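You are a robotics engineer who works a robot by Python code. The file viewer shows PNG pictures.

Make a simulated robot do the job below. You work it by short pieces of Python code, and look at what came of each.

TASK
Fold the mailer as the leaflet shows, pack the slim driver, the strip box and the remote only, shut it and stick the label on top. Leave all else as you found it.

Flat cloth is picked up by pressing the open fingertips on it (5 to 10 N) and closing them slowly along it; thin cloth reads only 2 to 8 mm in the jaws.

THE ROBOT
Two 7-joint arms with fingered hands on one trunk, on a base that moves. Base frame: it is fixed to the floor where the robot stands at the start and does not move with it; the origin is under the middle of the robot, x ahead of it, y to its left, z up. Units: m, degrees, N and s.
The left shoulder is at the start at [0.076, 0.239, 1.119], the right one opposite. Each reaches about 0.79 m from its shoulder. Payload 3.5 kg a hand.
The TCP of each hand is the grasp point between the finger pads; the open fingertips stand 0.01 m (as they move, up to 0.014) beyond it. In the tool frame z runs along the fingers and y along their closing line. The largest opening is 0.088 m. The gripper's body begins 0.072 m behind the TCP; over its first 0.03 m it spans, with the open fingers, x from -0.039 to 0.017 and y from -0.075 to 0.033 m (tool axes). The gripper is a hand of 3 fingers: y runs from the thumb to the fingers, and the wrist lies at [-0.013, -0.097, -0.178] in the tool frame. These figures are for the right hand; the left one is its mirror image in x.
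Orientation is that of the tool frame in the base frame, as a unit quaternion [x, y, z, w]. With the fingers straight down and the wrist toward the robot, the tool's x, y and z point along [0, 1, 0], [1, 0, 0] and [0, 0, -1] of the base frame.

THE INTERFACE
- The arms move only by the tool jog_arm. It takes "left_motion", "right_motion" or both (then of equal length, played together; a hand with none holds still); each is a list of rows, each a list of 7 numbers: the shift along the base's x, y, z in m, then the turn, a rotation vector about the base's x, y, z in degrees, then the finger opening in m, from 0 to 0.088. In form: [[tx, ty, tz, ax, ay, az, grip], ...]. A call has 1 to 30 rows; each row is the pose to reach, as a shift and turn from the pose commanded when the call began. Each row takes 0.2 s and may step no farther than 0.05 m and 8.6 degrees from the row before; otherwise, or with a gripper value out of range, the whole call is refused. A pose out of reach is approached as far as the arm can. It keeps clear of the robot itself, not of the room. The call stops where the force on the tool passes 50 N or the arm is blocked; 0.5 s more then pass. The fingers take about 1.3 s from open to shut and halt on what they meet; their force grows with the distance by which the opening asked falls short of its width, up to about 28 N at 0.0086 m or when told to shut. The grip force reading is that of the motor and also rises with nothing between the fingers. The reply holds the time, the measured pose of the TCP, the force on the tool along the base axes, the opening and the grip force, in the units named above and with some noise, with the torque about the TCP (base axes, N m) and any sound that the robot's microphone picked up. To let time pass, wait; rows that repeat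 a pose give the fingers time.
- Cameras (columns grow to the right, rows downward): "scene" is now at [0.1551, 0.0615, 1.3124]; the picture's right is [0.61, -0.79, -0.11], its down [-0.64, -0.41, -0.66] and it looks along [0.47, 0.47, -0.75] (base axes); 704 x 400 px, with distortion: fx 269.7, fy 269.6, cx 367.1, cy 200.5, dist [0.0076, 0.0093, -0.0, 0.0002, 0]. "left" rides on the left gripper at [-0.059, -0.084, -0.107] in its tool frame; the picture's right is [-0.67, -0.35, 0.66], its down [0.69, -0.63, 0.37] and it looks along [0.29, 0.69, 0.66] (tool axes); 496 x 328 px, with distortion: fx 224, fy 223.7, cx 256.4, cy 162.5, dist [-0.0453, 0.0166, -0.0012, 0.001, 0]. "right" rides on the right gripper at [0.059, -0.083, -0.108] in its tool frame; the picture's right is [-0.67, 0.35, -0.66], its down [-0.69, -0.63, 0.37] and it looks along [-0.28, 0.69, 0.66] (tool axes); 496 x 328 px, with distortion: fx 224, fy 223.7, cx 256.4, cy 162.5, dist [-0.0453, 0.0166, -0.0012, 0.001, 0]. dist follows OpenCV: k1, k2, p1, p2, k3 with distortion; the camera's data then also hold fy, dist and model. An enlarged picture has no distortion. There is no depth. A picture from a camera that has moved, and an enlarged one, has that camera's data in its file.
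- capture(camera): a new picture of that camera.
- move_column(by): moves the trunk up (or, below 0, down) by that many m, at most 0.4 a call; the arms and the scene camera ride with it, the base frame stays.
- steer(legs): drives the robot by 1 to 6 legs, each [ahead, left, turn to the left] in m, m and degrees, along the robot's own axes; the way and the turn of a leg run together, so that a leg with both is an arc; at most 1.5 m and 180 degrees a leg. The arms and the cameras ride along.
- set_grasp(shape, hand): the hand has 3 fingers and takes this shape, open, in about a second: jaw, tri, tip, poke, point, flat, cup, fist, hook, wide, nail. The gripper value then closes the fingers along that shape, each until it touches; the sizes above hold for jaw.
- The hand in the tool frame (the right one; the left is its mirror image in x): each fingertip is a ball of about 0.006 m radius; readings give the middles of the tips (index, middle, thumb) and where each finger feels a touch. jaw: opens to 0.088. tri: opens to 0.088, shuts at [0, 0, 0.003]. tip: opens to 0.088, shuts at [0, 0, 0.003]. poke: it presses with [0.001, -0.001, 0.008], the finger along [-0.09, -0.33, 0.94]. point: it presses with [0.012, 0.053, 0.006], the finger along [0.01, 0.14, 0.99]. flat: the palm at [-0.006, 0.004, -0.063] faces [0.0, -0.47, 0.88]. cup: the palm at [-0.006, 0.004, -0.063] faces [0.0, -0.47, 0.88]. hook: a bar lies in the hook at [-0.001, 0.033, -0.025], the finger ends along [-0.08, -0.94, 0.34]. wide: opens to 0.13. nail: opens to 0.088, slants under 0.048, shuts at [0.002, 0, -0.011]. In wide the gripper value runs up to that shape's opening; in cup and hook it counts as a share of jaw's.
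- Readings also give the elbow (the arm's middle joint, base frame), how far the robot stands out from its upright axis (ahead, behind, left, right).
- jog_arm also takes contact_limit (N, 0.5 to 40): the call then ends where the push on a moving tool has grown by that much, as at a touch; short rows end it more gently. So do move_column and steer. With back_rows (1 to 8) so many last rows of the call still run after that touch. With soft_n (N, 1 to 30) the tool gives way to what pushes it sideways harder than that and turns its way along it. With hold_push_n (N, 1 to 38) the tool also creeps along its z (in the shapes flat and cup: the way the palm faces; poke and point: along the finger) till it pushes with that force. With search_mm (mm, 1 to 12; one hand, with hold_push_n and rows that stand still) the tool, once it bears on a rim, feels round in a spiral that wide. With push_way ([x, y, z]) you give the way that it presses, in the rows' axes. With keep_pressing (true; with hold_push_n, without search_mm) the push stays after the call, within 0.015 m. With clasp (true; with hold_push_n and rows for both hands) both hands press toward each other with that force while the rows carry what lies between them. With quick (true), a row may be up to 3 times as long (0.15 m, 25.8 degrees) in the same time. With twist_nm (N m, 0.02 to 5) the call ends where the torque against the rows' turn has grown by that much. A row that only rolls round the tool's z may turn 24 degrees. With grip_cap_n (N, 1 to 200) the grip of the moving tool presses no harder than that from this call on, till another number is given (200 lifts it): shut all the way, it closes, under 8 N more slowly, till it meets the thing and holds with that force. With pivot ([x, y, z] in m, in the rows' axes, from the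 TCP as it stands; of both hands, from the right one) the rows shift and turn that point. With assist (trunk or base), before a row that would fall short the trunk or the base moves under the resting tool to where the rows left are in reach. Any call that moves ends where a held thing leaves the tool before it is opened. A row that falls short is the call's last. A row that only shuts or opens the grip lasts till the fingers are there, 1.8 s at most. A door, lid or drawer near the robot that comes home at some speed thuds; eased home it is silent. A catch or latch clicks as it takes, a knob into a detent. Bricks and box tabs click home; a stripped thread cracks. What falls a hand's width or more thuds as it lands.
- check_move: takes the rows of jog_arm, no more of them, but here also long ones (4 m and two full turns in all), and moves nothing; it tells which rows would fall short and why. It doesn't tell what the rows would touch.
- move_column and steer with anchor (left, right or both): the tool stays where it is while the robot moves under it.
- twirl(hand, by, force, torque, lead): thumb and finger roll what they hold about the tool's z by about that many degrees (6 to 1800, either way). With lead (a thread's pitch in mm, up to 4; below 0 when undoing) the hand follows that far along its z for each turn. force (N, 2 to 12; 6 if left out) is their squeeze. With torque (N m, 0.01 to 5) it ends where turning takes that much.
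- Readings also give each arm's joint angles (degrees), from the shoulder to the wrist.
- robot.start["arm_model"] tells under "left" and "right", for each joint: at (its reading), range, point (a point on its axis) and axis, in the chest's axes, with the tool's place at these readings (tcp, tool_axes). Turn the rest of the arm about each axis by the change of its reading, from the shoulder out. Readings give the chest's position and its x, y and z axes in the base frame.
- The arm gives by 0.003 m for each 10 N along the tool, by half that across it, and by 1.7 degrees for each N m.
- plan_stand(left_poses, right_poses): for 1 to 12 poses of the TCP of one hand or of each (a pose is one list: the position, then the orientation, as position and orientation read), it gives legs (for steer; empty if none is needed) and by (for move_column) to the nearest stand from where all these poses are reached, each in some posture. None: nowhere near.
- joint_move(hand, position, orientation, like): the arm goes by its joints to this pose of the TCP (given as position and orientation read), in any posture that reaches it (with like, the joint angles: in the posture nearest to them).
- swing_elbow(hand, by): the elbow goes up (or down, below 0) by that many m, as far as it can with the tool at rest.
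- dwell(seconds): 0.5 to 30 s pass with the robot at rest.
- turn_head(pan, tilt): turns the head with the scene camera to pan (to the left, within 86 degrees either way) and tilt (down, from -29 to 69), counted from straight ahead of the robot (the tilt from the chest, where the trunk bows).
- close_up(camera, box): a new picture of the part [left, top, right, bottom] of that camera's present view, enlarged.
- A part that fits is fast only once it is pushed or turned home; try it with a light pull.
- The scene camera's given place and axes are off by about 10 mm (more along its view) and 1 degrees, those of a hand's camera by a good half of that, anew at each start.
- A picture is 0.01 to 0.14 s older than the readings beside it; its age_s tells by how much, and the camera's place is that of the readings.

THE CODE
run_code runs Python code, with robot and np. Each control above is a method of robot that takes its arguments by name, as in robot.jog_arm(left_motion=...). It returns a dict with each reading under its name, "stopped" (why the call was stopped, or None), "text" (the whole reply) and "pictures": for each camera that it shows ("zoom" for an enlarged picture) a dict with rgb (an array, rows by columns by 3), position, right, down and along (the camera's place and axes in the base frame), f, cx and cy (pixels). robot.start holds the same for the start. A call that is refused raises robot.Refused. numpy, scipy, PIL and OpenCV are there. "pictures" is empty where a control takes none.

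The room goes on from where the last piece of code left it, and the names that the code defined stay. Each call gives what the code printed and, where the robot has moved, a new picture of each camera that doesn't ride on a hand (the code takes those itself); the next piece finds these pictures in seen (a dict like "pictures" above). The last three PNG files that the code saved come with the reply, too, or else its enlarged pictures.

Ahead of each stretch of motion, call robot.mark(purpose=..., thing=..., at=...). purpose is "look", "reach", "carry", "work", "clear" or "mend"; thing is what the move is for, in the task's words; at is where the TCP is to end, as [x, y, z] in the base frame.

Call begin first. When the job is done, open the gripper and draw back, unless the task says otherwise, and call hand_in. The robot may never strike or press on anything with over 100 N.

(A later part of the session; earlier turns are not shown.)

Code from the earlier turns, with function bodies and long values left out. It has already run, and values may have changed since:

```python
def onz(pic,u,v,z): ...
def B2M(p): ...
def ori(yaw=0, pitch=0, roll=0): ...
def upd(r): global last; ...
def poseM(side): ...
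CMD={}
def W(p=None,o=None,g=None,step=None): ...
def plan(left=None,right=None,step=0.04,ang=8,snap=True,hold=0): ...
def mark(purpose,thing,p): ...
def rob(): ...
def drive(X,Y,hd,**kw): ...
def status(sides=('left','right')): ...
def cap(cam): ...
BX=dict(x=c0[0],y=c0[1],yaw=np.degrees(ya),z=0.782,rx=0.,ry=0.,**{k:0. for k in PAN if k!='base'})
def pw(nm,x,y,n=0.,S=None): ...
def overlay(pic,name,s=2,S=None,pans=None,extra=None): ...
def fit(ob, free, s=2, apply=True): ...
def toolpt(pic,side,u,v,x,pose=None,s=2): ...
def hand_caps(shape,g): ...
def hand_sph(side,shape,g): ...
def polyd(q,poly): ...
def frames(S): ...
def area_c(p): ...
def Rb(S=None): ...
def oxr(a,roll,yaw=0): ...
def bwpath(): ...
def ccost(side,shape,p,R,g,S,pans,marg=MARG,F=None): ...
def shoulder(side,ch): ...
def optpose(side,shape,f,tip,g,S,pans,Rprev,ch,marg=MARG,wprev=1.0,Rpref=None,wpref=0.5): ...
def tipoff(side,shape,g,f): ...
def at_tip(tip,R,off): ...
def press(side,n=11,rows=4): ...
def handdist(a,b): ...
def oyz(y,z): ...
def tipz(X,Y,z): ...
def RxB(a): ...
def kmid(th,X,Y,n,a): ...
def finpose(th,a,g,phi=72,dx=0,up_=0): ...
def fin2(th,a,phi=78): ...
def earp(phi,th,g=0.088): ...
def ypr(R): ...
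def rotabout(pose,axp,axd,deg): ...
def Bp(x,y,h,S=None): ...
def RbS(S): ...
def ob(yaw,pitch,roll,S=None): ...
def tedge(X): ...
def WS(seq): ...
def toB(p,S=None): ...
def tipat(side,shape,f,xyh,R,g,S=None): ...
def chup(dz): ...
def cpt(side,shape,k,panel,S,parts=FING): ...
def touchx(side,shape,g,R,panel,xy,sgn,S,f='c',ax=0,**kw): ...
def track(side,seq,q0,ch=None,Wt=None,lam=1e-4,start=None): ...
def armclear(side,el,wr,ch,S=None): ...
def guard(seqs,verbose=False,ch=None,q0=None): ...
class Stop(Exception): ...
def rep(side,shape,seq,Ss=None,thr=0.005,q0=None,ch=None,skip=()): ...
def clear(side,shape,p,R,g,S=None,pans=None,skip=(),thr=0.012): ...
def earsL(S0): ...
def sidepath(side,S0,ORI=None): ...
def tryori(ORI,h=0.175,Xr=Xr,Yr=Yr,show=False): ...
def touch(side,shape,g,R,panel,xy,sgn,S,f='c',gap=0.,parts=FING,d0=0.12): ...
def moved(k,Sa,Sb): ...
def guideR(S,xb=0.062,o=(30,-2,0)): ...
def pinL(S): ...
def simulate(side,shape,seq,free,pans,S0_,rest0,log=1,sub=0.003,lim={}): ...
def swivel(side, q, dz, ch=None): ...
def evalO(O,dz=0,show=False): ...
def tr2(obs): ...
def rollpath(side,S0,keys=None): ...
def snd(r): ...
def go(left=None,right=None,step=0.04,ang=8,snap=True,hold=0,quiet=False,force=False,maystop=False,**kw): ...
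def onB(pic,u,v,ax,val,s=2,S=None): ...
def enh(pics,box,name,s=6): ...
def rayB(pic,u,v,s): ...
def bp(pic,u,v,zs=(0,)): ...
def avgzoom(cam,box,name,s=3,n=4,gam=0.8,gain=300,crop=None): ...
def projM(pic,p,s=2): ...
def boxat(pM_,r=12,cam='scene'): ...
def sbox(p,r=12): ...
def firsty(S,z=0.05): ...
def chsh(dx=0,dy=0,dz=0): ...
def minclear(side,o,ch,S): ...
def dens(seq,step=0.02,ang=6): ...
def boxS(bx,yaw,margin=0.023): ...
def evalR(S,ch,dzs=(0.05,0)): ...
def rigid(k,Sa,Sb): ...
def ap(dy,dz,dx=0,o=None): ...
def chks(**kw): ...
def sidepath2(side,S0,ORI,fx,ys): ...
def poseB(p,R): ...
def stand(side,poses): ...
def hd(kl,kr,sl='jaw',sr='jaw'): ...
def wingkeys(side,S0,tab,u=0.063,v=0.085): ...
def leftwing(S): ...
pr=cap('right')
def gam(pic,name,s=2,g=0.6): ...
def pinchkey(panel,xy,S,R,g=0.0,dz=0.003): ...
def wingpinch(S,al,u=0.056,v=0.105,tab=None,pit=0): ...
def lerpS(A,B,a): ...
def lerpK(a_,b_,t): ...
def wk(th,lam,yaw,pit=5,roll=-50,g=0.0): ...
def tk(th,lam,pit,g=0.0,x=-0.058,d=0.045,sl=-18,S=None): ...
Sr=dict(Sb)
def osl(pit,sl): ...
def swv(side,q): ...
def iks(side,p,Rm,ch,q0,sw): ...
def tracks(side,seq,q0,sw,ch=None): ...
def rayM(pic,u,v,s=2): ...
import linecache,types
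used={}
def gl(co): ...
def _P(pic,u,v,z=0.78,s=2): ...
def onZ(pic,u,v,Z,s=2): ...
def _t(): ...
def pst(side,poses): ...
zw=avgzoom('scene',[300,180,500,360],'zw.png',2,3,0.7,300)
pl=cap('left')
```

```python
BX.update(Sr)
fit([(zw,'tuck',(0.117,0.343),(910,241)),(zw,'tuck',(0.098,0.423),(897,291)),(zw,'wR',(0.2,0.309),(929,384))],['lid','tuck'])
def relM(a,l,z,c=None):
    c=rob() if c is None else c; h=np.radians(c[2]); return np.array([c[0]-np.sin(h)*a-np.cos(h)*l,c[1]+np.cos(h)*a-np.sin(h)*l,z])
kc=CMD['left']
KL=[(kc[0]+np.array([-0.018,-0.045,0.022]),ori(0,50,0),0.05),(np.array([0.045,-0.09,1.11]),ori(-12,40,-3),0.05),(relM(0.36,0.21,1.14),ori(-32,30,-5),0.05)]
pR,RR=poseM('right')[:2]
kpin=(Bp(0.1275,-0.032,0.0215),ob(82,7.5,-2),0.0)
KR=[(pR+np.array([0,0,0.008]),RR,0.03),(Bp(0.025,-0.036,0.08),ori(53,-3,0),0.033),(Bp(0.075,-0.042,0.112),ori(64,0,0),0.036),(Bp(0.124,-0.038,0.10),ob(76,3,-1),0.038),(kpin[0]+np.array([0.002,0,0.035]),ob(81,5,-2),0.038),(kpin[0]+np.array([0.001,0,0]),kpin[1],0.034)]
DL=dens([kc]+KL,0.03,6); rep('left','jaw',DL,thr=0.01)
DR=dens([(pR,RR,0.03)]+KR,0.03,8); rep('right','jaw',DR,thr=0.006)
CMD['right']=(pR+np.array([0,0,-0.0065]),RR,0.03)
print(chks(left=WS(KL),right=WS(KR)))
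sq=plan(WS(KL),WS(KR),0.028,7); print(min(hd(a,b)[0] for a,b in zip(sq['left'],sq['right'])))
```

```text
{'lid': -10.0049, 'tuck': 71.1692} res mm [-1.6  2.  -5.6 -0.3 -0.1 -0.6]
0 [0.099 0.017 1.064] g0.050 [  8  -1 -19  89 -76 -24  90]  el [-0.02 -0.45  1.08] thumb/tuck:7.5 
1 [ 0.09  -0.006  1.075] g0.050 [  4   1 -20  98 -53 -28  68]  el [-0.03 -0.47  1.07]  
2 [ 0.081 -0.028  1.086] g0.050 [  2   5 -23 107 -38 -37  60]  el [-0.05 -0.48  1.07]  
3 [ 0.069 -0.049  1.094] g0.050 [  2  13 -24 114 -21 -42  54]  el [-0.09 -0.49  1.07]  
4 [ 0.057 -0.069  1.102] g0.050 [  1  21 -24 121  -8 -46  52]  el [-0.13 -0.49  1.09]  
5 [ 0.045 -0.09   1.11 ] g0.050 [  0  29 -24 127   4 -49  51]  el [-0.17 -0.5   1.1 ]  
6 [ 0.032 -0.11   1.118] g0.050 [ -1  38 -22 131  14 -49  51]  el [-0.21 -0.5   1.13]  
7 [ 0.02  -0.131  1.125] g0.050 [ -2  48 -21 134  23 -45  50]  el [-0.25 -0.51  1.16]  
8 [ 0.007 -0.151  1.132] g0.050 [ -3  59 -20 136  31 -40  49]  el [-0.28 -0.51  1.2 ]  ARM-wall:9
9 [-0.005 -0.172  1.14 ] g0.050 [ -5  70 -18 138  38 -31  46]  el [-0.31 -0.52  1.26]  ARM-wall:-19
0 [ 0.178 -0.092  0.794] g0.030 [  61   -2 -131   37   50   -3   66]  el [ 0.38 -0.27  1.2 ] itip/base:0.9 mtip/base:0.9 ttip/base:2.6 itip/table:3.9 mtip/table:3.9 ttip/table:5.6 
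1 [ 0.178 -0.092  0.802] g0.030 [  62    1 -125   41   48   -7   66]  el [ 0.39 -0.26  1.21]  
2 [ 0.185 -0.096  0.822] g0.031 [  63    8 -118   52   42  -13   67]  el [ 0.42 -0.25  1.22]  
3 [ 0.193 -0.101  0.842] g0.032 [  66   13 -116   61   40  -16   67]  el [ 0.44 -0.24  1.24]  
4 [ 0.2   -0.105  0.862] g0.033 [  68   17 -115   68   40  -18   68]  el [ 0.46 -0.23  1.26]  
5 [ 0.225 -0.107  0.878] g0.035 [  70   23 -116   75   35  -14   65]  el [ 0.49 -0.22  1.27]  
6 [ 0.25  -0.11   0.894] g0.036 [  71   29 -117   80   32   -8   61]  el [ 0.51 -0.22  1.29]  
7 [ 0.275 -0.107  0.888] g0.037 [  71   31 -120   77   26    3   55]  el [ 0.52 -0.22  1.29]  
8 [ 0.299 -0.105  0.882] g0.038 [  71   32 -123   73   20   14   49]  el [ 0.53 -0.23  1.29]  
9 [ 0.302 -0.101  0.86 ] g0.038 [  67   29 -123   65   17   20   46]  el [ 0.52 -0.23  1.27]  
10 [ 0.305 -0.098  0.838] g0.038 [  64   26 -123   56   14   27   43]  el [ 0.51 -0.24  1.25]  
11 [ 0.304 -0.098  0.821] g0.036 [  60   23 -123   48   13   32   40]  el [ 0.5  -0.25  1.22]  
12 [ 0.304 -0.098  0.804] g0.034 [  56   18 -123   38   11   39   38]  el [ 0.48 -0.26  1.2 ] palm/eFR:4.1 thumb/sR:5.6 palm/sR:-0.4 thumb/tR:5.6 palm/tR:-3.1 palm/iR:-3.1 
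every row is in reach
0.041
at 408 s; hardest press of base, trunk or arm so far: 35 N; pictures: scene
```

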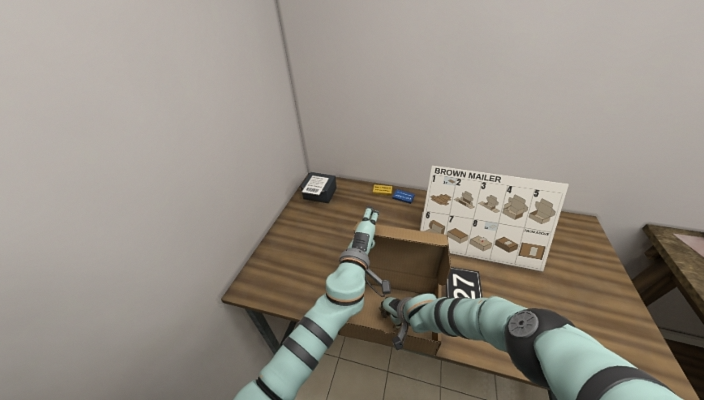

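```python
KL=[(kc[0]+np.array([-0.018,-0.045,0.022]),ori(0,50,0),0.05),(np.array([0.055,-0.075,1.115]),ori(2,43,0),0.05),(relM(0.425,0.18,1.15),ori(5,36,0),0.05)]
DL=dens([kc]+KL,0.03,6); rep('left','jaw',DL[3:],thr=0.01)
assert guard(plan(WS(KL),WS(KR),0.028,7),True)
print(chks(left=WS(KL),right=WS(KR)))
mark('reach','mailer',kpin[0])
r=go(left=WS(KL),right=WS(KR[:5]),step=0.028,ang=7)
zw=avgzoom('scene',[300,180,500,360],'zw.png',2,3,0.7,300)
overlay(zw,'o.png',2); pr=cap('right'); overlay(pr,'or.png',2)
```

```text
0 [ 0.072 -0.044  1.096] g0.050 [  1   7 -24 113 -30 -43  56]  el [-0.06 -0.49  1.07]  
1 [ 0.064 -0.059  1.105] g0.050 [  0   8 -24 118 -23 -49  53]  el [-0.06 -0.5   1.07]  
2 [ 0.055 -0.075  1.115] g0.050 [ -2   9 -23 123 -17 -55  51]  el [-0.07 -0.51  1.07]  
3 [ 0.04  -0.091  1.132] g0.050 [ -2   9 -21 130  -8 -65  47]  el [-0.07 -0.51  1.07]  
4 [ 0.024 -0.106  1.15 ] g0.050 [ -2   8 -18 135   0 -76  45]  el [-0.06 -0.51  1.07]  
guard left {'wall': np.float64(0.224), 'counter': np.float64(0.457), 'table': np.float64(0.257), 'leaf': np.float64(0.467), 'box': np.float64(0.114)} err 0.000 q end [ -2.   8. -18. 135.  -0. -76.  45.] q2 -1.0 9.0 q4 94.0 135.0 |q6| 24.0 76.0 el [-0.06 -0.51  1.07]
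guard right {'wall': np.float64(0.553), 'counter': np.float64(0.182), 'table': np.float64(0.129), 'leaf': np.float64(0.296), 'box': np.float64(0.058)} err 0.000 q end [  56.   19. -123.   38.   10.   39.   38.] q2 1.0 32.0 q4 38.0 80.0 |q6| 3.0 39.0 el [ 0.48 -0.26  1.2 ]
every row is in reach
t 411.3 stopped: None
left p [ 0.0245 -0.1086  1.1498] ypr [ 5.  36.1 -0.2] F [-0.6  0.2 -0.4] w 0.0476 gf 0.0 el [-0.09 -0.5   1.08] q [ -1  13 -22 137  -1 -79  52]
right p [ 0.3071 -0.1011  0.8375] ypr [82.   4.3 -2.2] F [-0.6  0.4 -1. ] w 0.0371 gf 0.0 el [ 0.51 -0.24  1.25] q [  64   27 -123   60   15   24   43]
  resync right [ 0.0025 -0.0027 -0.001 ]
at 411 s; hardest press of base, trunk or arm so far: 35 N; pictures: scene, zw.png, o.png, or.png
```

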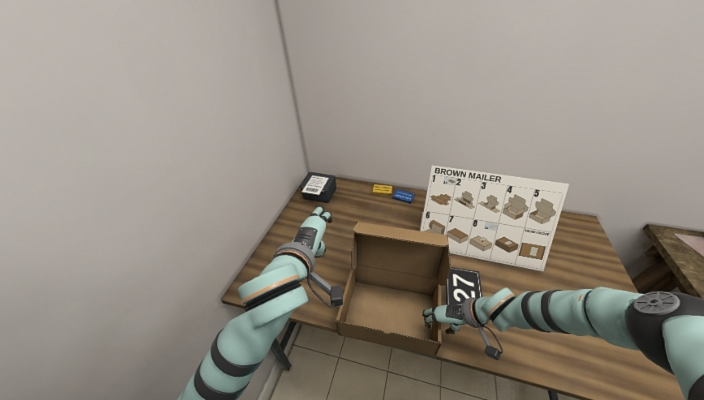

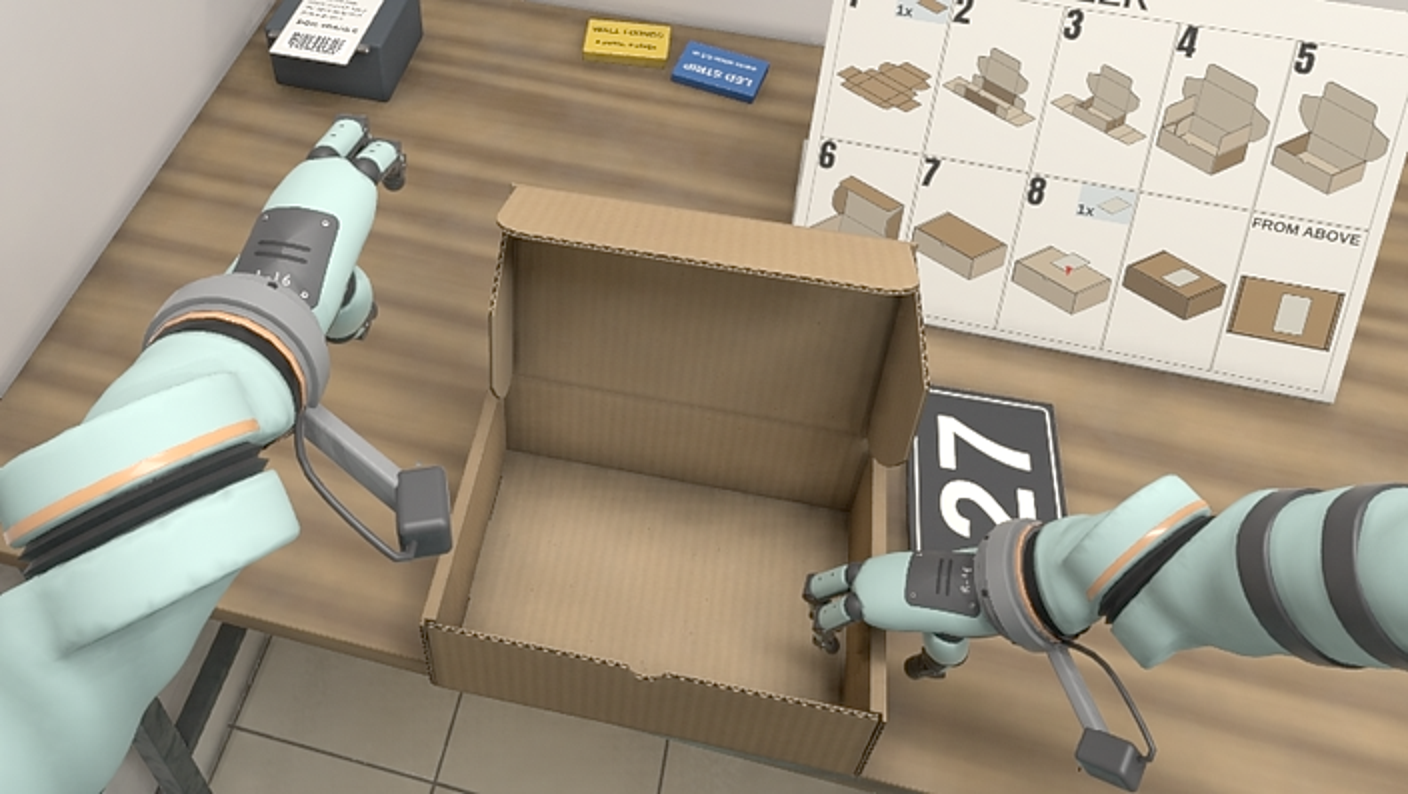

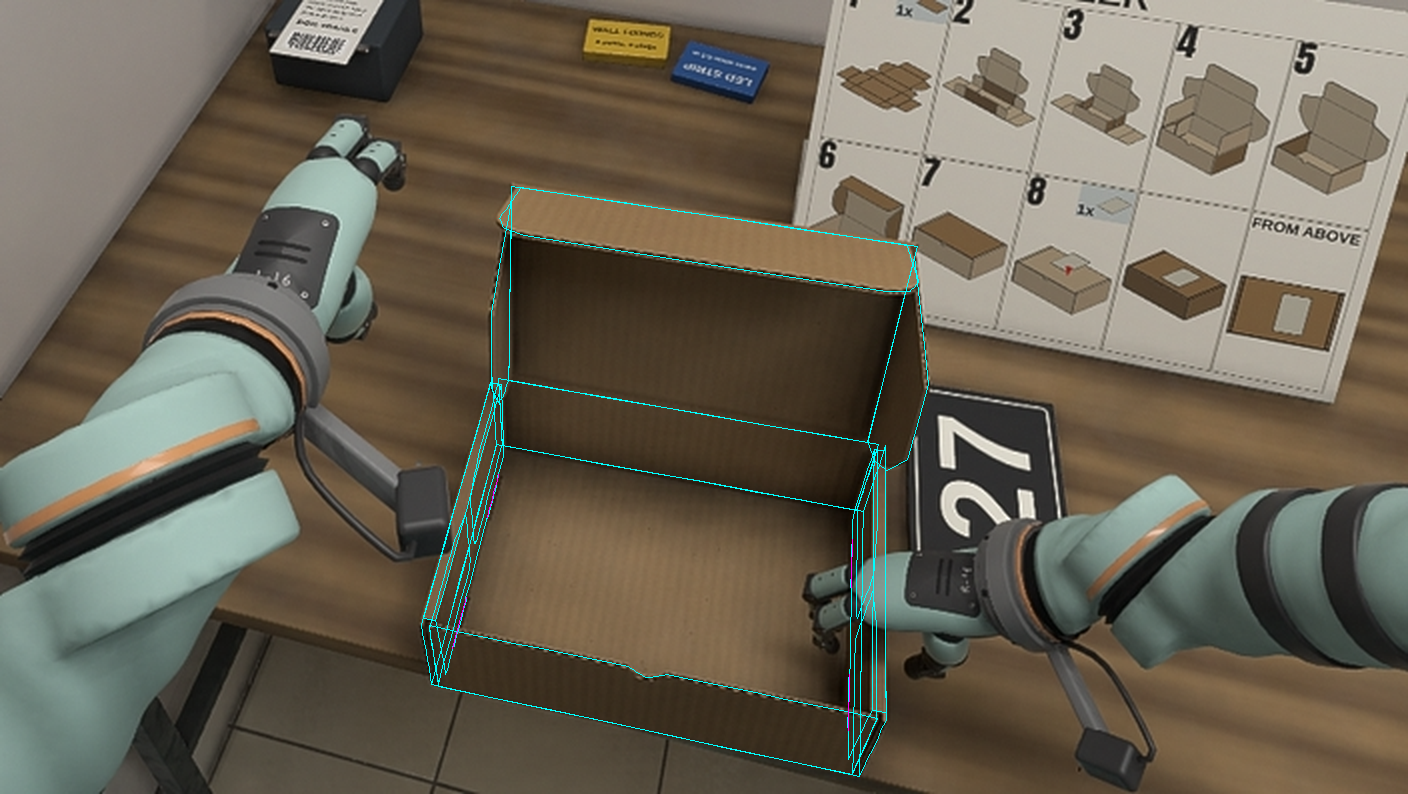

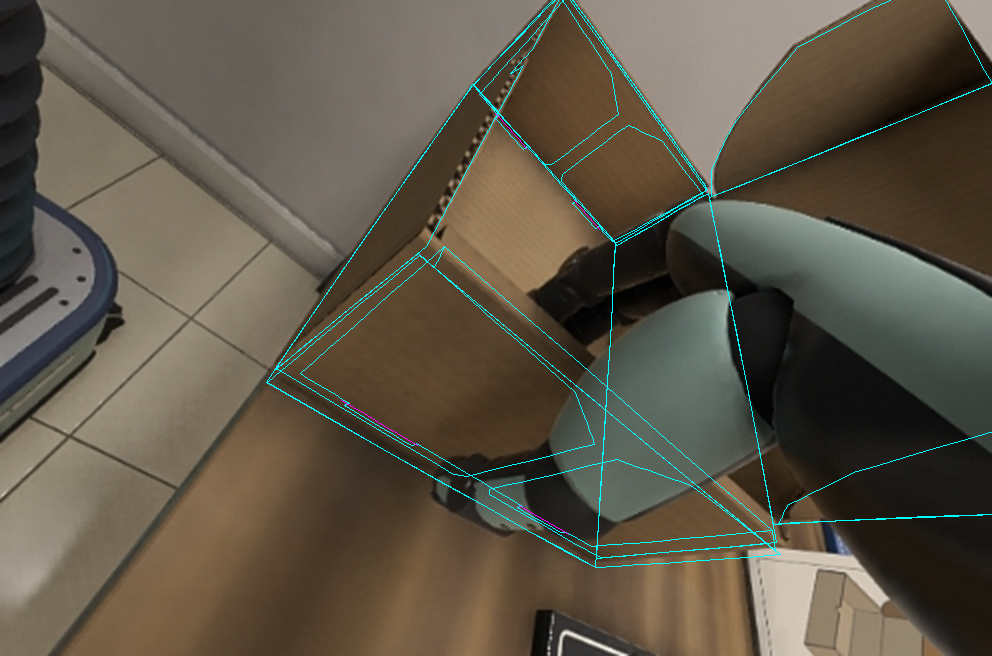

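```python
r=go(right=[W(*KR[5],0.018)],quiet=True)
r=go(right=[W(kpin[0],kpin[1],0.0)],hold=3)
mark('carry','mailer',np.array([-0.03,0.05,0.804]))
r=go(right=[W(kpin[0]+np.array([0,0,0.016]),kpin[1],0.0,0.008)])
zw=avgzoom('scene',[300,180,500,360],'zw.png',2,3,0.7,300)
Sl=dict(BX); Sl['z']+=0.016
overlay(zw,'o.png',2,S=Sl); pr=cap('right'); overlay(pr,'or.png',2,S=Sl)
```

```text
t 414.6 stopped: None
right p [ 0.3024 -0.0985  0.8053] ypr [83.2  6.2 -2.2] F [ 1.  -0.4  3.5] w 0.0086 gf 28.2 el [ 0.49 -0.26  1.21] q [  58   20 -122   44   12   34   39]
  > right_touch: [[0.004, 0.0026, 0.001], [-0.0081, 0.0039, 0.0014], [-0.0005, -0.007, 0.0016]]
t 415.7 stopped: None
right p [ 0.3013 -0.1002  0.8204] ypr [83.1  6.5 -1.7] F [-0.4 -0.3 -1.3] w 0.0085 gf 28.3 el [ 0.5  -0.25  1.23] q [  60   24 -122   50   12   31   40]
  > right_touch: [[0.0042, 0.0029, 0.0008], [-0.0081, 0.0036, 0.0022], [0.0012, -0.0066, 0.0022]]
at 416 s; hardest press of base, trunk or arm so far: 35 N; pictures: scene, zw.png, o.png, or.png
```

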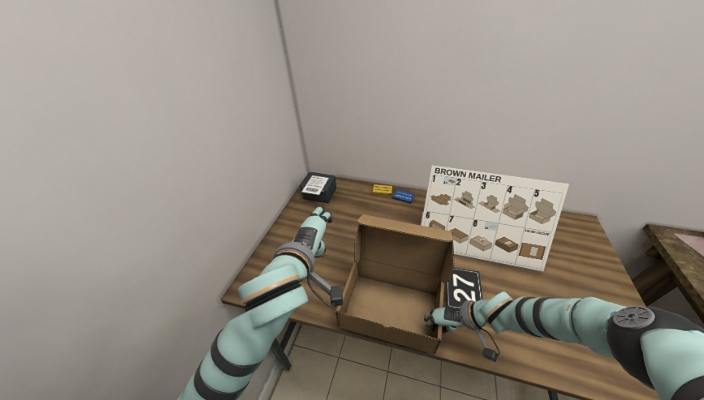

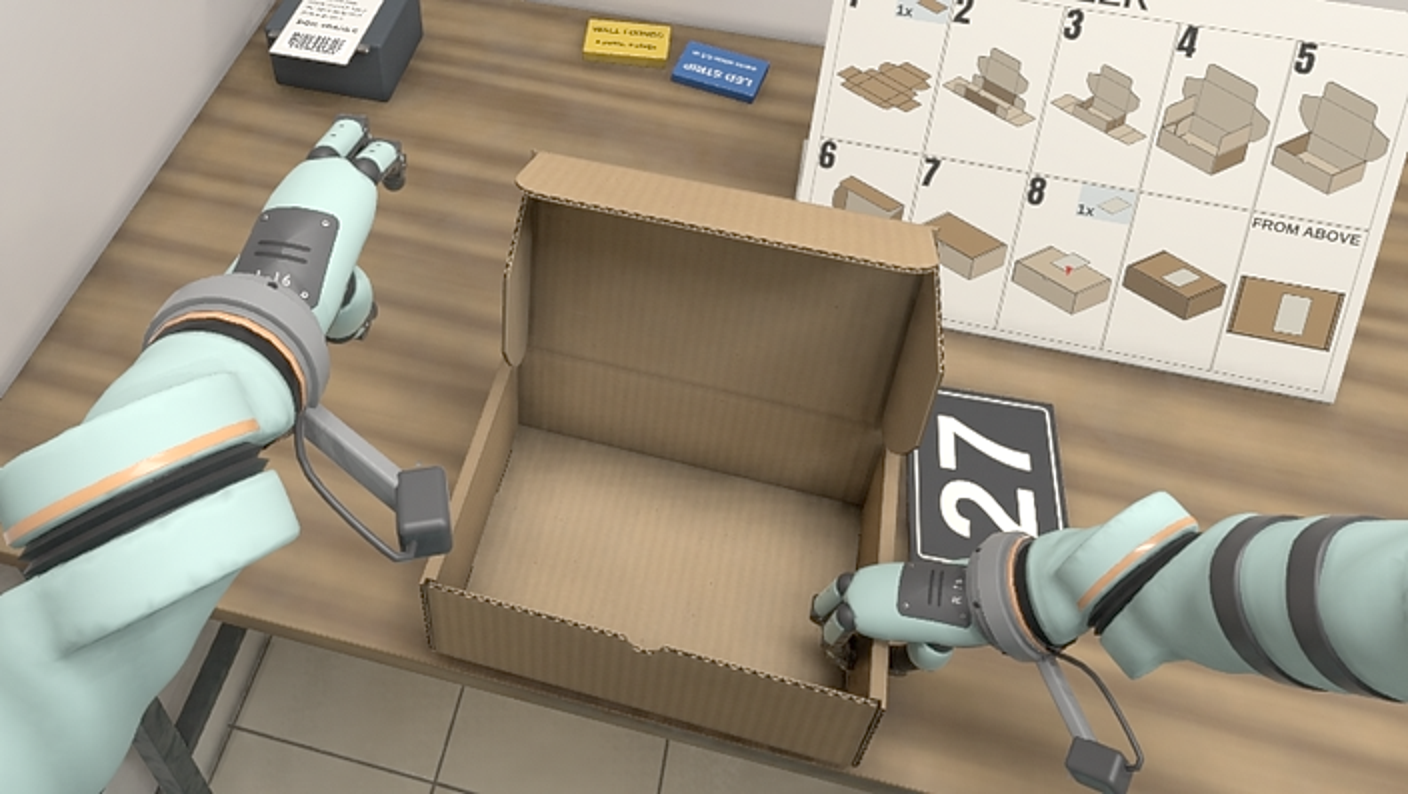

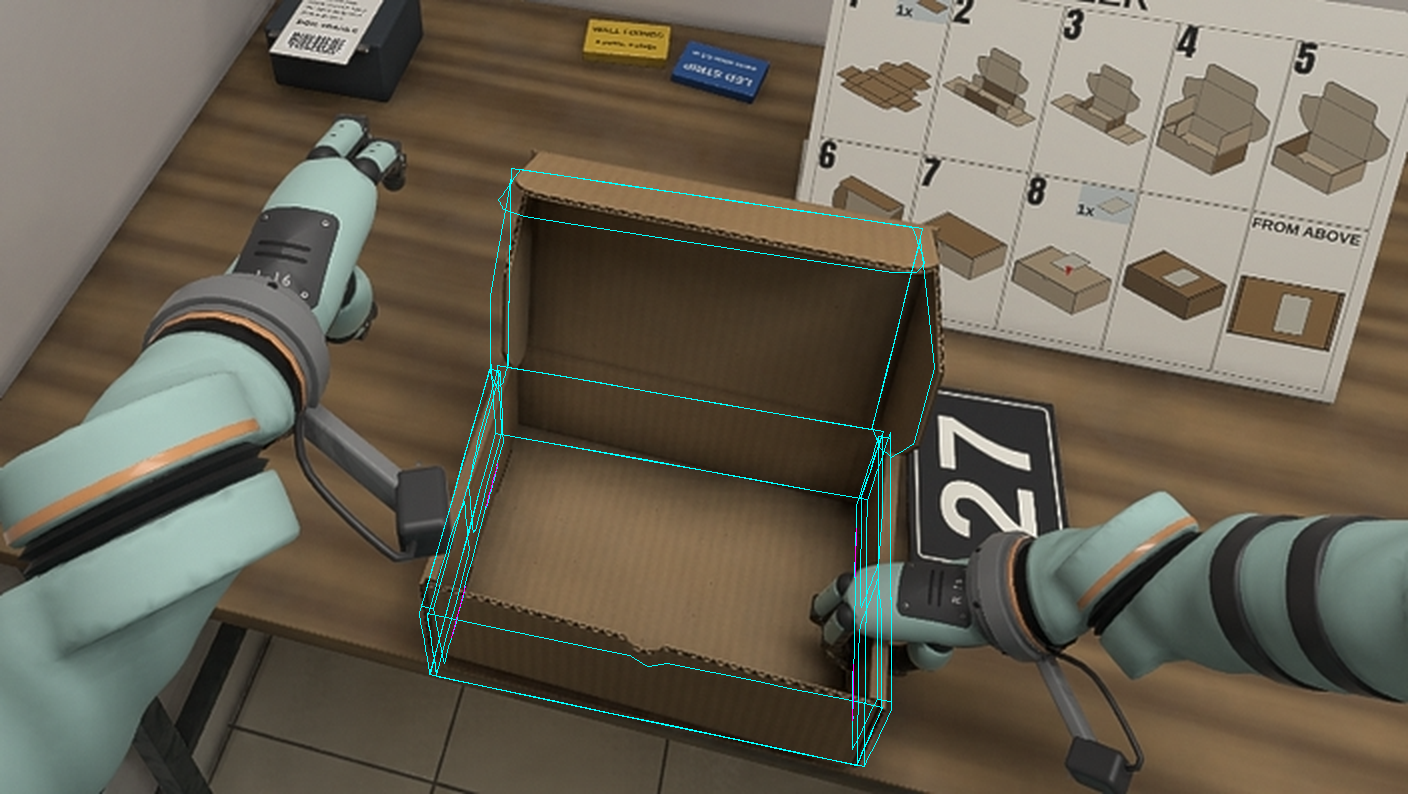

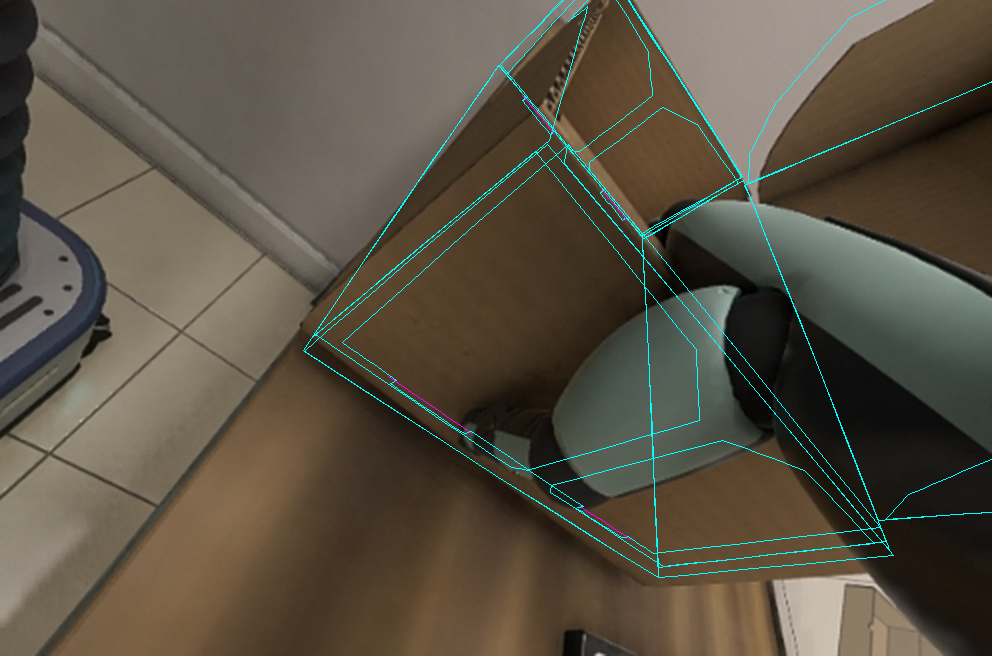

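```python
c_old=rob().copy(); kR_old=poseM('right')[:2]
def rideS(S,ca,cb):
    dh=np.radians(cb[2]-ca[2]); Rz=np.array([[np.cos(dh),-np.sin(dh)],[np.sin(dh),np.cos(dh)]]); p=cb[:2]+Rz@(np.array([S['x'],S['y']])-ca[:2])
    o=dict(S); o.update(x=p[0],y=p[1],yaw=S['yaw']+cb[2]-ca[2]); return o
Sl.update(yaw=-1.5,ry=2,x=0.176,y=-0.063,z=0.802)
tgt=np.array([0.175,-0.36,40.])
Sd=rideS(Sl,c_old,tgt); print({k:round(Sd[k],3) for k in ('x','y','yaw')},[pw('lid',-0.1227,0.343,0,Sd).round(3),Bp(-0.136,0.089,0.08,Sd).round(3),Bp(-0.136,-0.089,0,Sd).round(3)], relM(0.46,0.18,1.15,tgt))
r=drive(*tgt); print(r['stopped'],snd(r)); status(['left','right'])
Sd=rideS(Sl,c_old,rob())
pic=cap('scene'); overlay(pic,'s.png',2,S=Sd)
```

```text
{'x': np.float64(-0.147), 'y': np.float64(-0.02), 'yaw': np.float64(38.08)} [array([-0.309,  0.002,  1.059]), array([-0.306, -0.032,  0.887]), array([-0.199, -0.174,  0.807])] [-0.2586 -0.1233  1.15  ]
robot [ 0.1863 -0.3775 35.3203]
stopped in leg 1: the robot was blocked (the scanner: something stands in the base's way); the commanded pose is now the measured one ["stopped in leg 1: the robot was blocked (the scanner: something stands in the base's way); the commanded pose is now the measured one"]
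t 422.1 stopped: stopped in leg 1: the robot was blocked (the scanner: something stands in the base's way); the commanded pose is now the measured one
left p [-0.2048 -0.1354  1.15  ] ypr [39.9 36.1 -0.1] F [-0.6 -0.1  0.1] w 0.0476 gf 0.0 el [-0.07 -0.52  1.07] q [ -1  13 -22 137  -1 -79  52]
right p [0.0169 0.0304 0.8204] ypr [118.    6.4  -1.8] F [ 0.6 -0.2 -2. ] w 0.0065 gf 27.3 el [0.26 0.03 1.23] q [  60   24 -122   50   12   31   40]
  > right_touch: [[0.0053, 0.0031, 0.0009], [-0.0081, 0.0038, 0.0029], [0.0009, -0.0057, 0.0023]]
at 422 s; hardest press of base, trunk or arm so far: 35 N; pictures: scene, s.png
```

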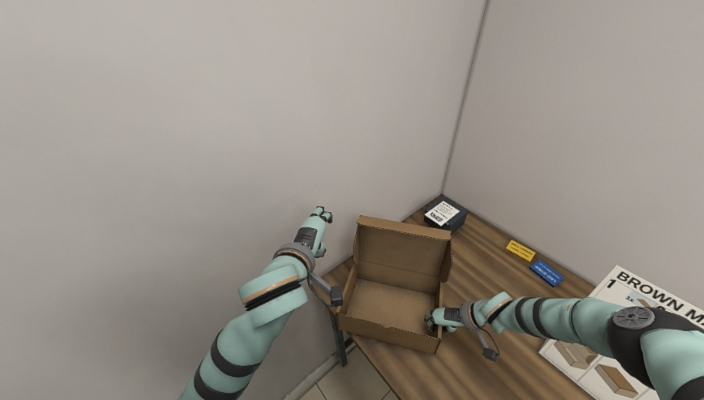

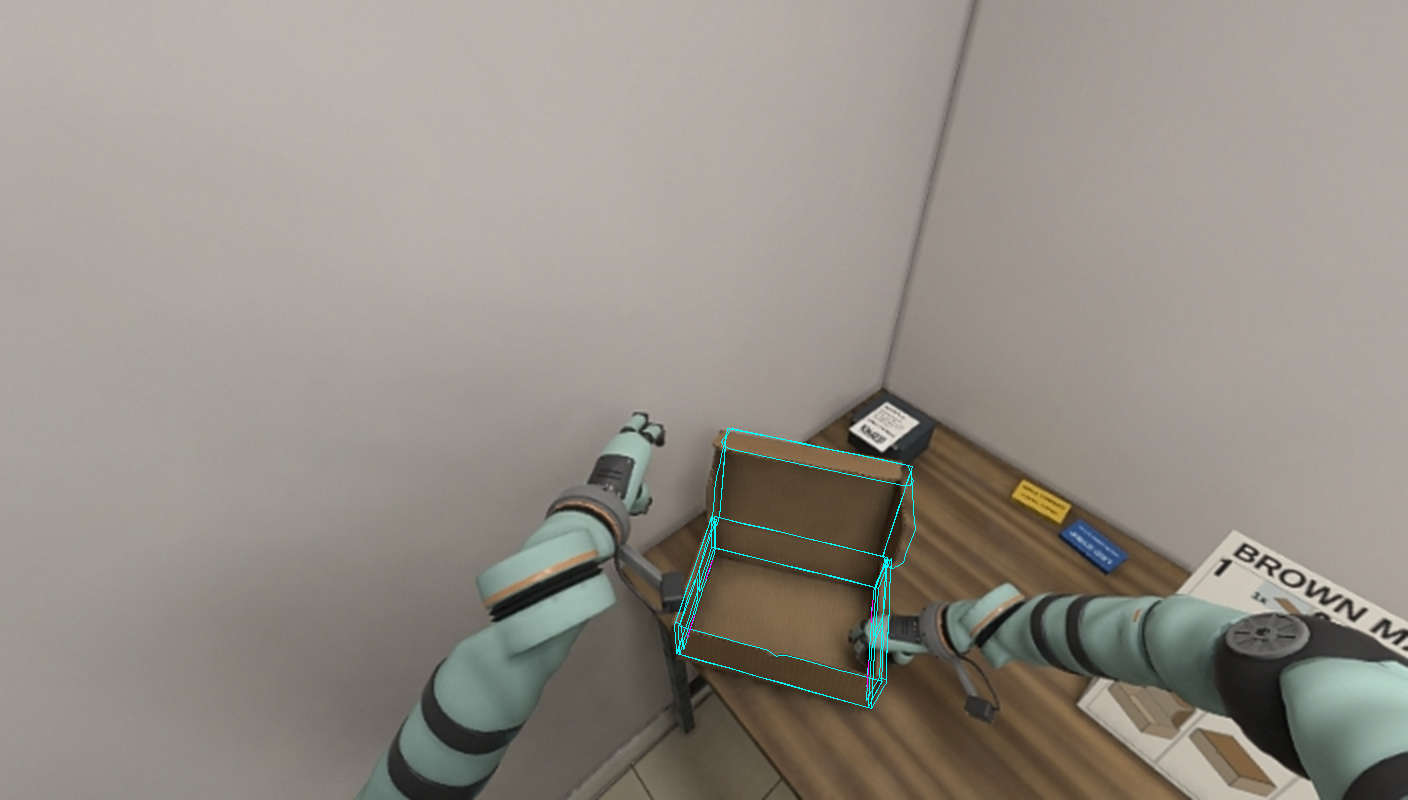

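```python
zw=avgzoom('scene',[300,190,500,370],'zw.png',2,3,0.7,300)
overlay(zw,'o.png',2,S=Sd); print({k:round(Sd[k],3) for k in ('x','y','yaw','z')}); print(last['text'][-420:])
```

```text
{'x': np.float64(-0.107), 'y': np.float64(-0.012), 'yaw': np.float64(33.4), 'z': 0.802}
60.7]
stands out: [0.479, 0.26, 0.362, 0.369]
chest position: [0.2764, 0.0678, 1.3695]
chest axes: [[0.491, 0.8712, -0.0024], [-0.8712, 0.491, 0.0], [0.0012, 0.0021, 1.0]]
head pan, tilt: [11.9, 42.0]
hardest press of base, trunk or arm so far: 35 N
stops so far: 6, the hardest at 52 N
stopped in leg 1: the robot was blocked (the scanner: something stands in the base's way); the commanded pose is now the measured one
at 422 s; hardest press of base, trunk or arm so far: 35 N; pictures: zw.png, o.png
```

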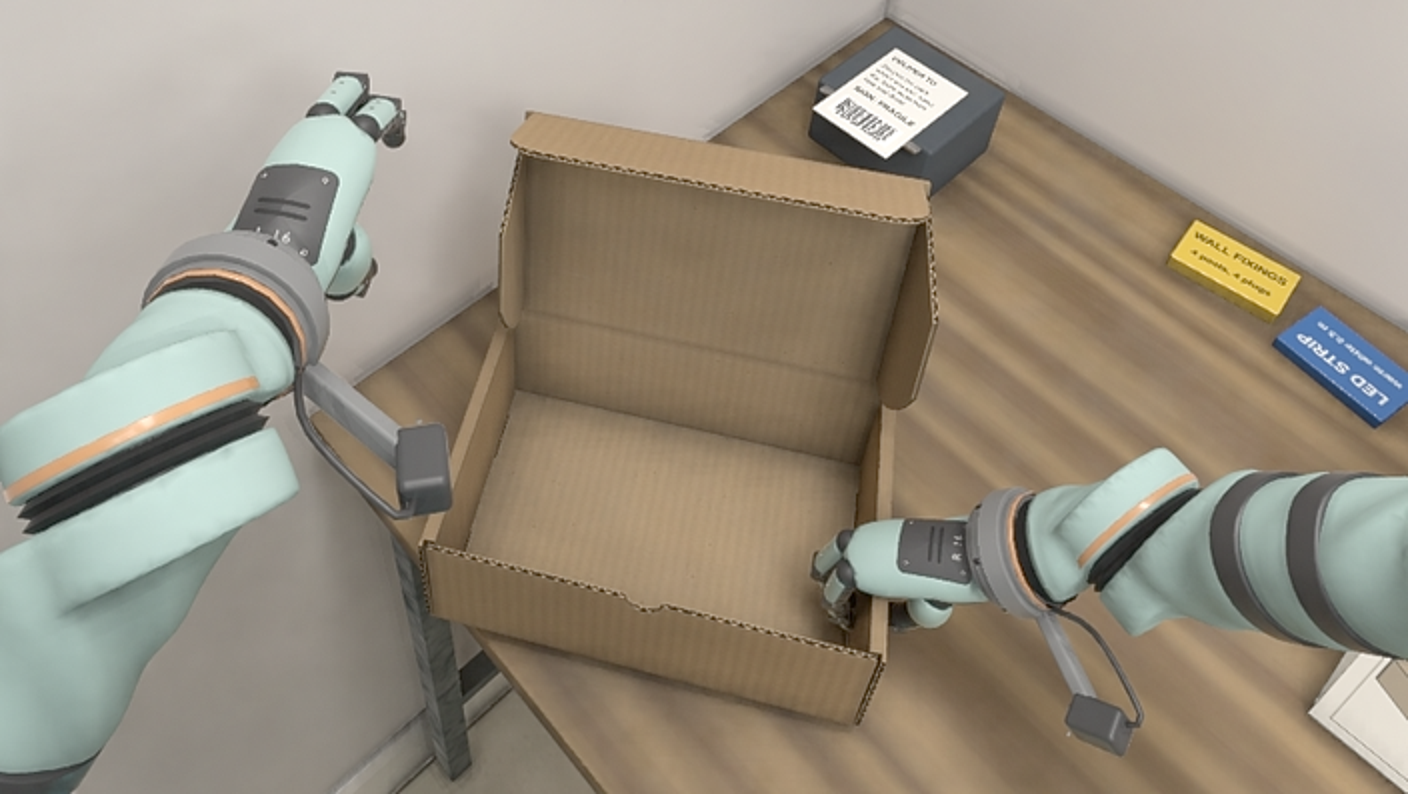

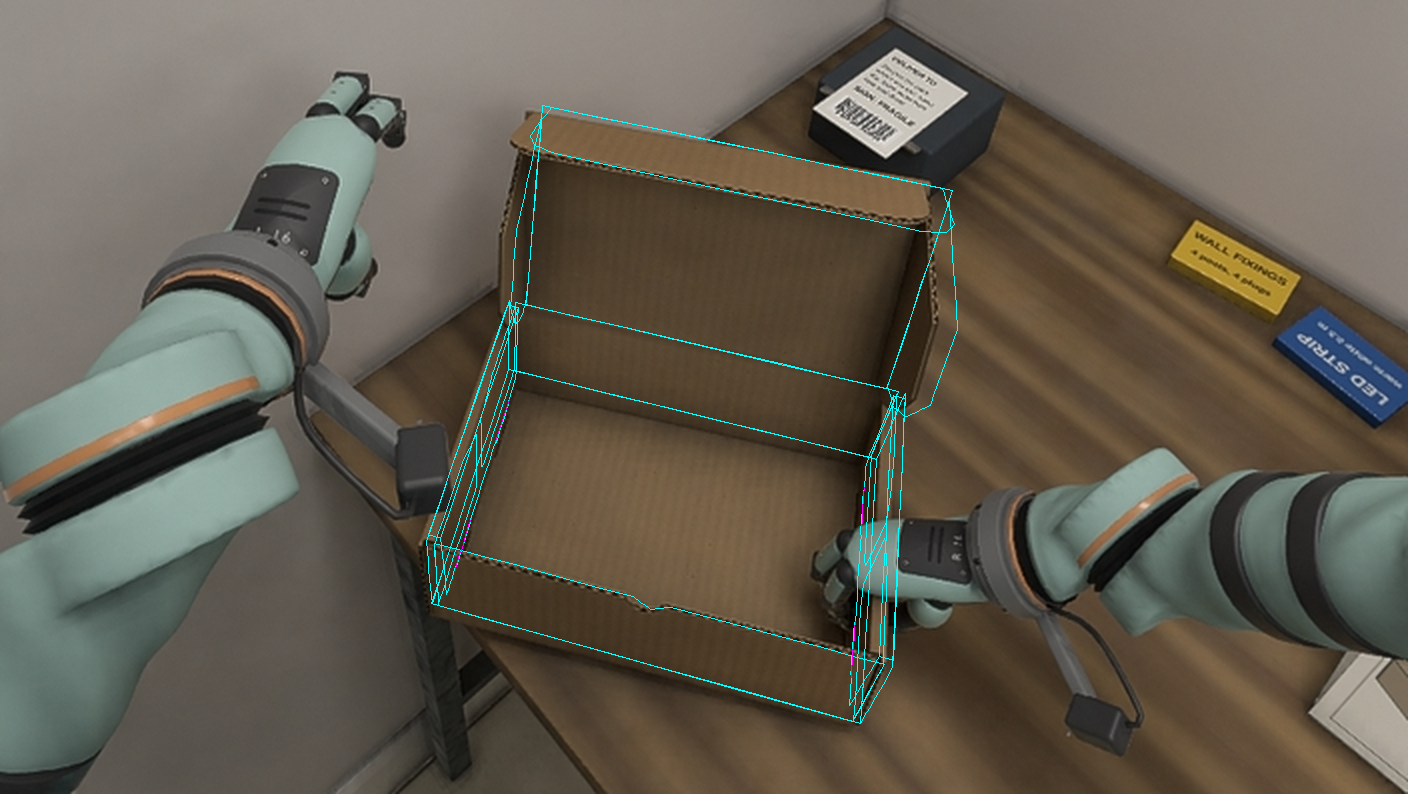

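```python
BX.update(Sd)
OB=[(zw,'fw',(-0.13,-0.1735),(427,544)),(zw,'fw',(0.13,-0.1735),(877,655)),(zw,'fw',(-0.011,-0.1735),(623,595)),(zw,'fw',(0.011,-0.1735),(664,605)),
(zw,'base',(-0.1345,-0.0878),(429,614)),(zw,'base',(0.1345,-0.0878),(857,724)),(zw,'lid',(-0.1227,0.343),(528,112)),(zw,'lid',(0.1227,0.343),(930,181)),
(zw,'wR',(0.2,0.309),(937,320)),(zw,'base',(-0.1253,0.0865),(516,389)),(zw,'base',(0.1253,0.0865),(857,465))]
fit(OB,['x','y','z','yaw','ry','rx'])
print([Bp(x,y,0).round(4) for x in (-.1345,.1345) for y in (-.0878,.0878)])
```

```text
{'x': -0.1072, 'y': -0.016, 'z': 0.795, 'yaw': 33.7457, 'ry': 0.0736, 'rx': -2.801} res mm [ 0.4  0.8 -0.5  1.3  1.5 -0.3 -0.4 -0.6 -0.7 -0.5  0.5  0.5  0.3  0.
 -0.5  1.6 -0.3 -2.3 -0.4 -0.3  0.3 -0.5]
[array([-0.1703, -0.1636,  0.7994]), array([-0.2678, -0.0178,  0.7908]), array([ 0.0533, -0.0142,  0.7991]), array([-0.0441,  0.1316,  0.7905])]
at 422 s; hardest press of base, trunk or arm so far: 35 N; pictures: none, as the robot has not moved
```

```python
pR,RR=poseM('right')[:2]
Sf=dict(BX); Sf.update(z=0.7822,rx=0,ry=0,x=BX['x']-0.014,y=BX['y']+0.006)
kd=moved((pR,RR,0.0),BX,Sf); print(kd[0],chks(right=WS([kd])))
mark('carry','mailer',kd[0])
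r=go(right=[W(kd[0]+np.array([0,0,0.005]),kd[1],0.0,0.008),W(kd[0],kd[1],0.0,0.004)],ang=2,maystop=True)
mark('clear','mailer',kd[0]+np.array([0,0,0.09]))
r=go(right=[W(kd[0]+np.array([0.001,0.001,0.001]),kd[1],0.036)],hold=2)
BX.update(Sf)
zw=avgzoom('scene',[300,190,540,400],'zw.png',2,3,0.7,300)
overlay(zw,'o.png',2)
```

```text
[0.0036 0.0354 0.8063] every row is in reach
t 423.5 stopped: None
right p [0.0033 0.0345 0.8057] ypr [118.    6.9  -4.7] F [-0.7 -0.1 -1.5] w 0.0066 gf 28.5 el [0.26 0.   1.21] q [  57   19 -120   42   11   33   38]
  > right_touch: [[0.0049, 0.0029, 0.001], [-0.0096, 0.004, 0.0032], [0.0011, -0.0054, 0.0022]]
t 425.4 stopped: None
right p [0.0043 0.036  0.8059] ypr [118.    6.7  -4.6] F [-0.2 -0.   0.2] w 0.0361 gf 0.0 el [0.26 0.   1.2 ] q [  57   19 -121   42   11   33   38]
at 425 s; hardest press of base, trunk or arm so far: 35 N; pictures: scene, zw.png, o.png
```

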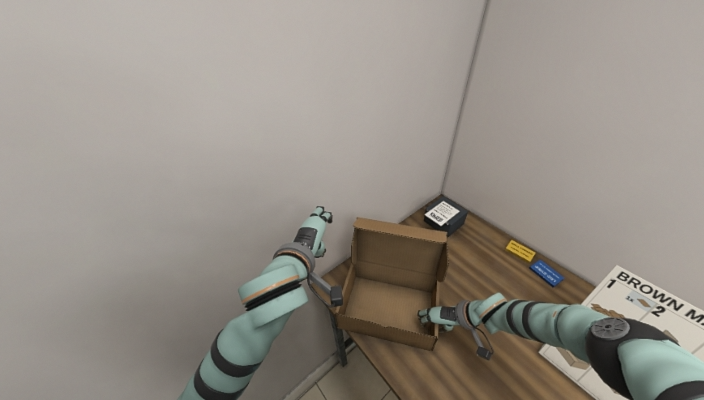

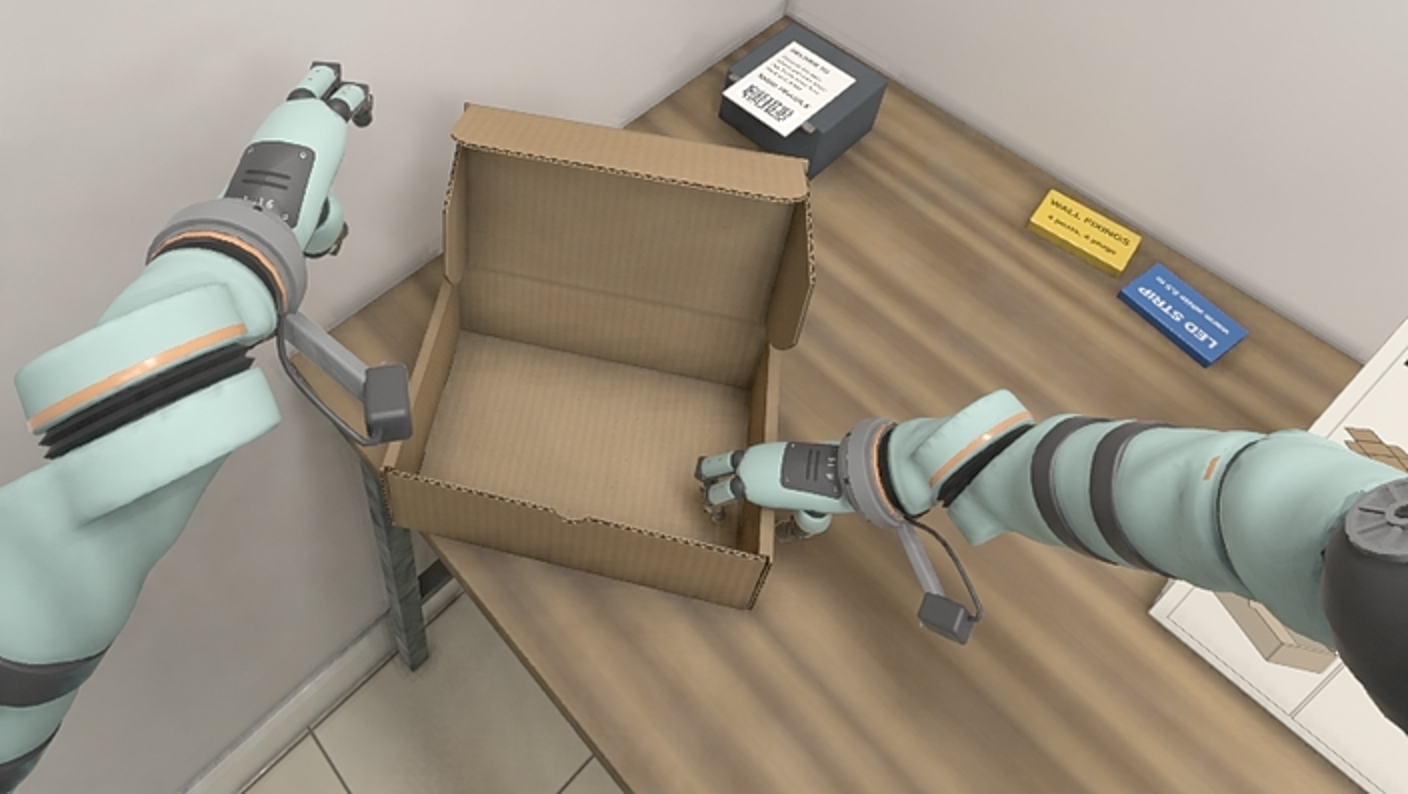

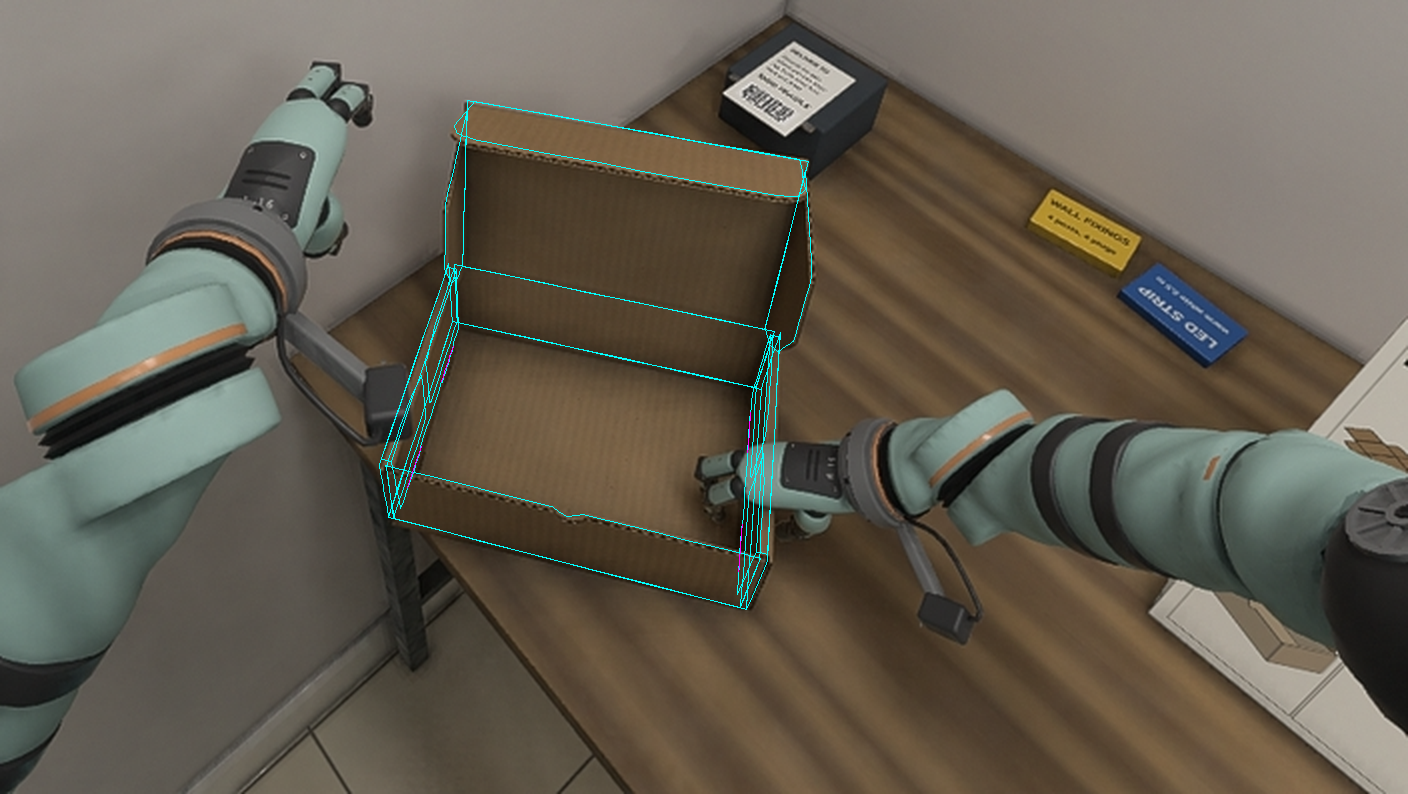

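```python
OB=[(zw,'fw',(-0.13,-0.1735),(389,470)),(zw,'fw',(0.13,-0.1735),(764,558)),(zw,'base',(-0.1345,-0.0878),(391,525)),(zw,'base',(0.1345,-0.0878),(751,609)),(zw,'lid',(-0.1227,0.343),(466,104)),(zw,'lid',(0.1227,0.343),(808,161)),
(zw,'wR',(0.2,0.309),(815,278)),(zw,'base',(-0.1253,0.0865),(461,328)),(zw,'base',(0.1253,0.0865),(750,389))]
fit(OB,['x','y','yaw','lid'])
pic=cap('scene')
zS=avgzoom('scene',sbox(np.array([0.12,0.46,0.79]),45),'a.png',2,4,0.8,290)
zLb=avgzoom('scene',sbox(np.array([-0.225,0.39,0.85]),35),'b.png',2,4,0.8,270)
```

```text
{'x': -0.119, 'y': -0.0103, 'yaw': 34.6457, 'lid': -9.7494} res mm [-0.4  1.   0.8  0.5 -0.1 -1.6 -0.1  0.6 -0.3  0.1 -0.1  0.3 -0.9 -0.4
  0.4  0.3  0.6 -1.3]
at 425 s; hardest press of base, trunk or arm so far: 35 N; pictures: a.png, b.png
```

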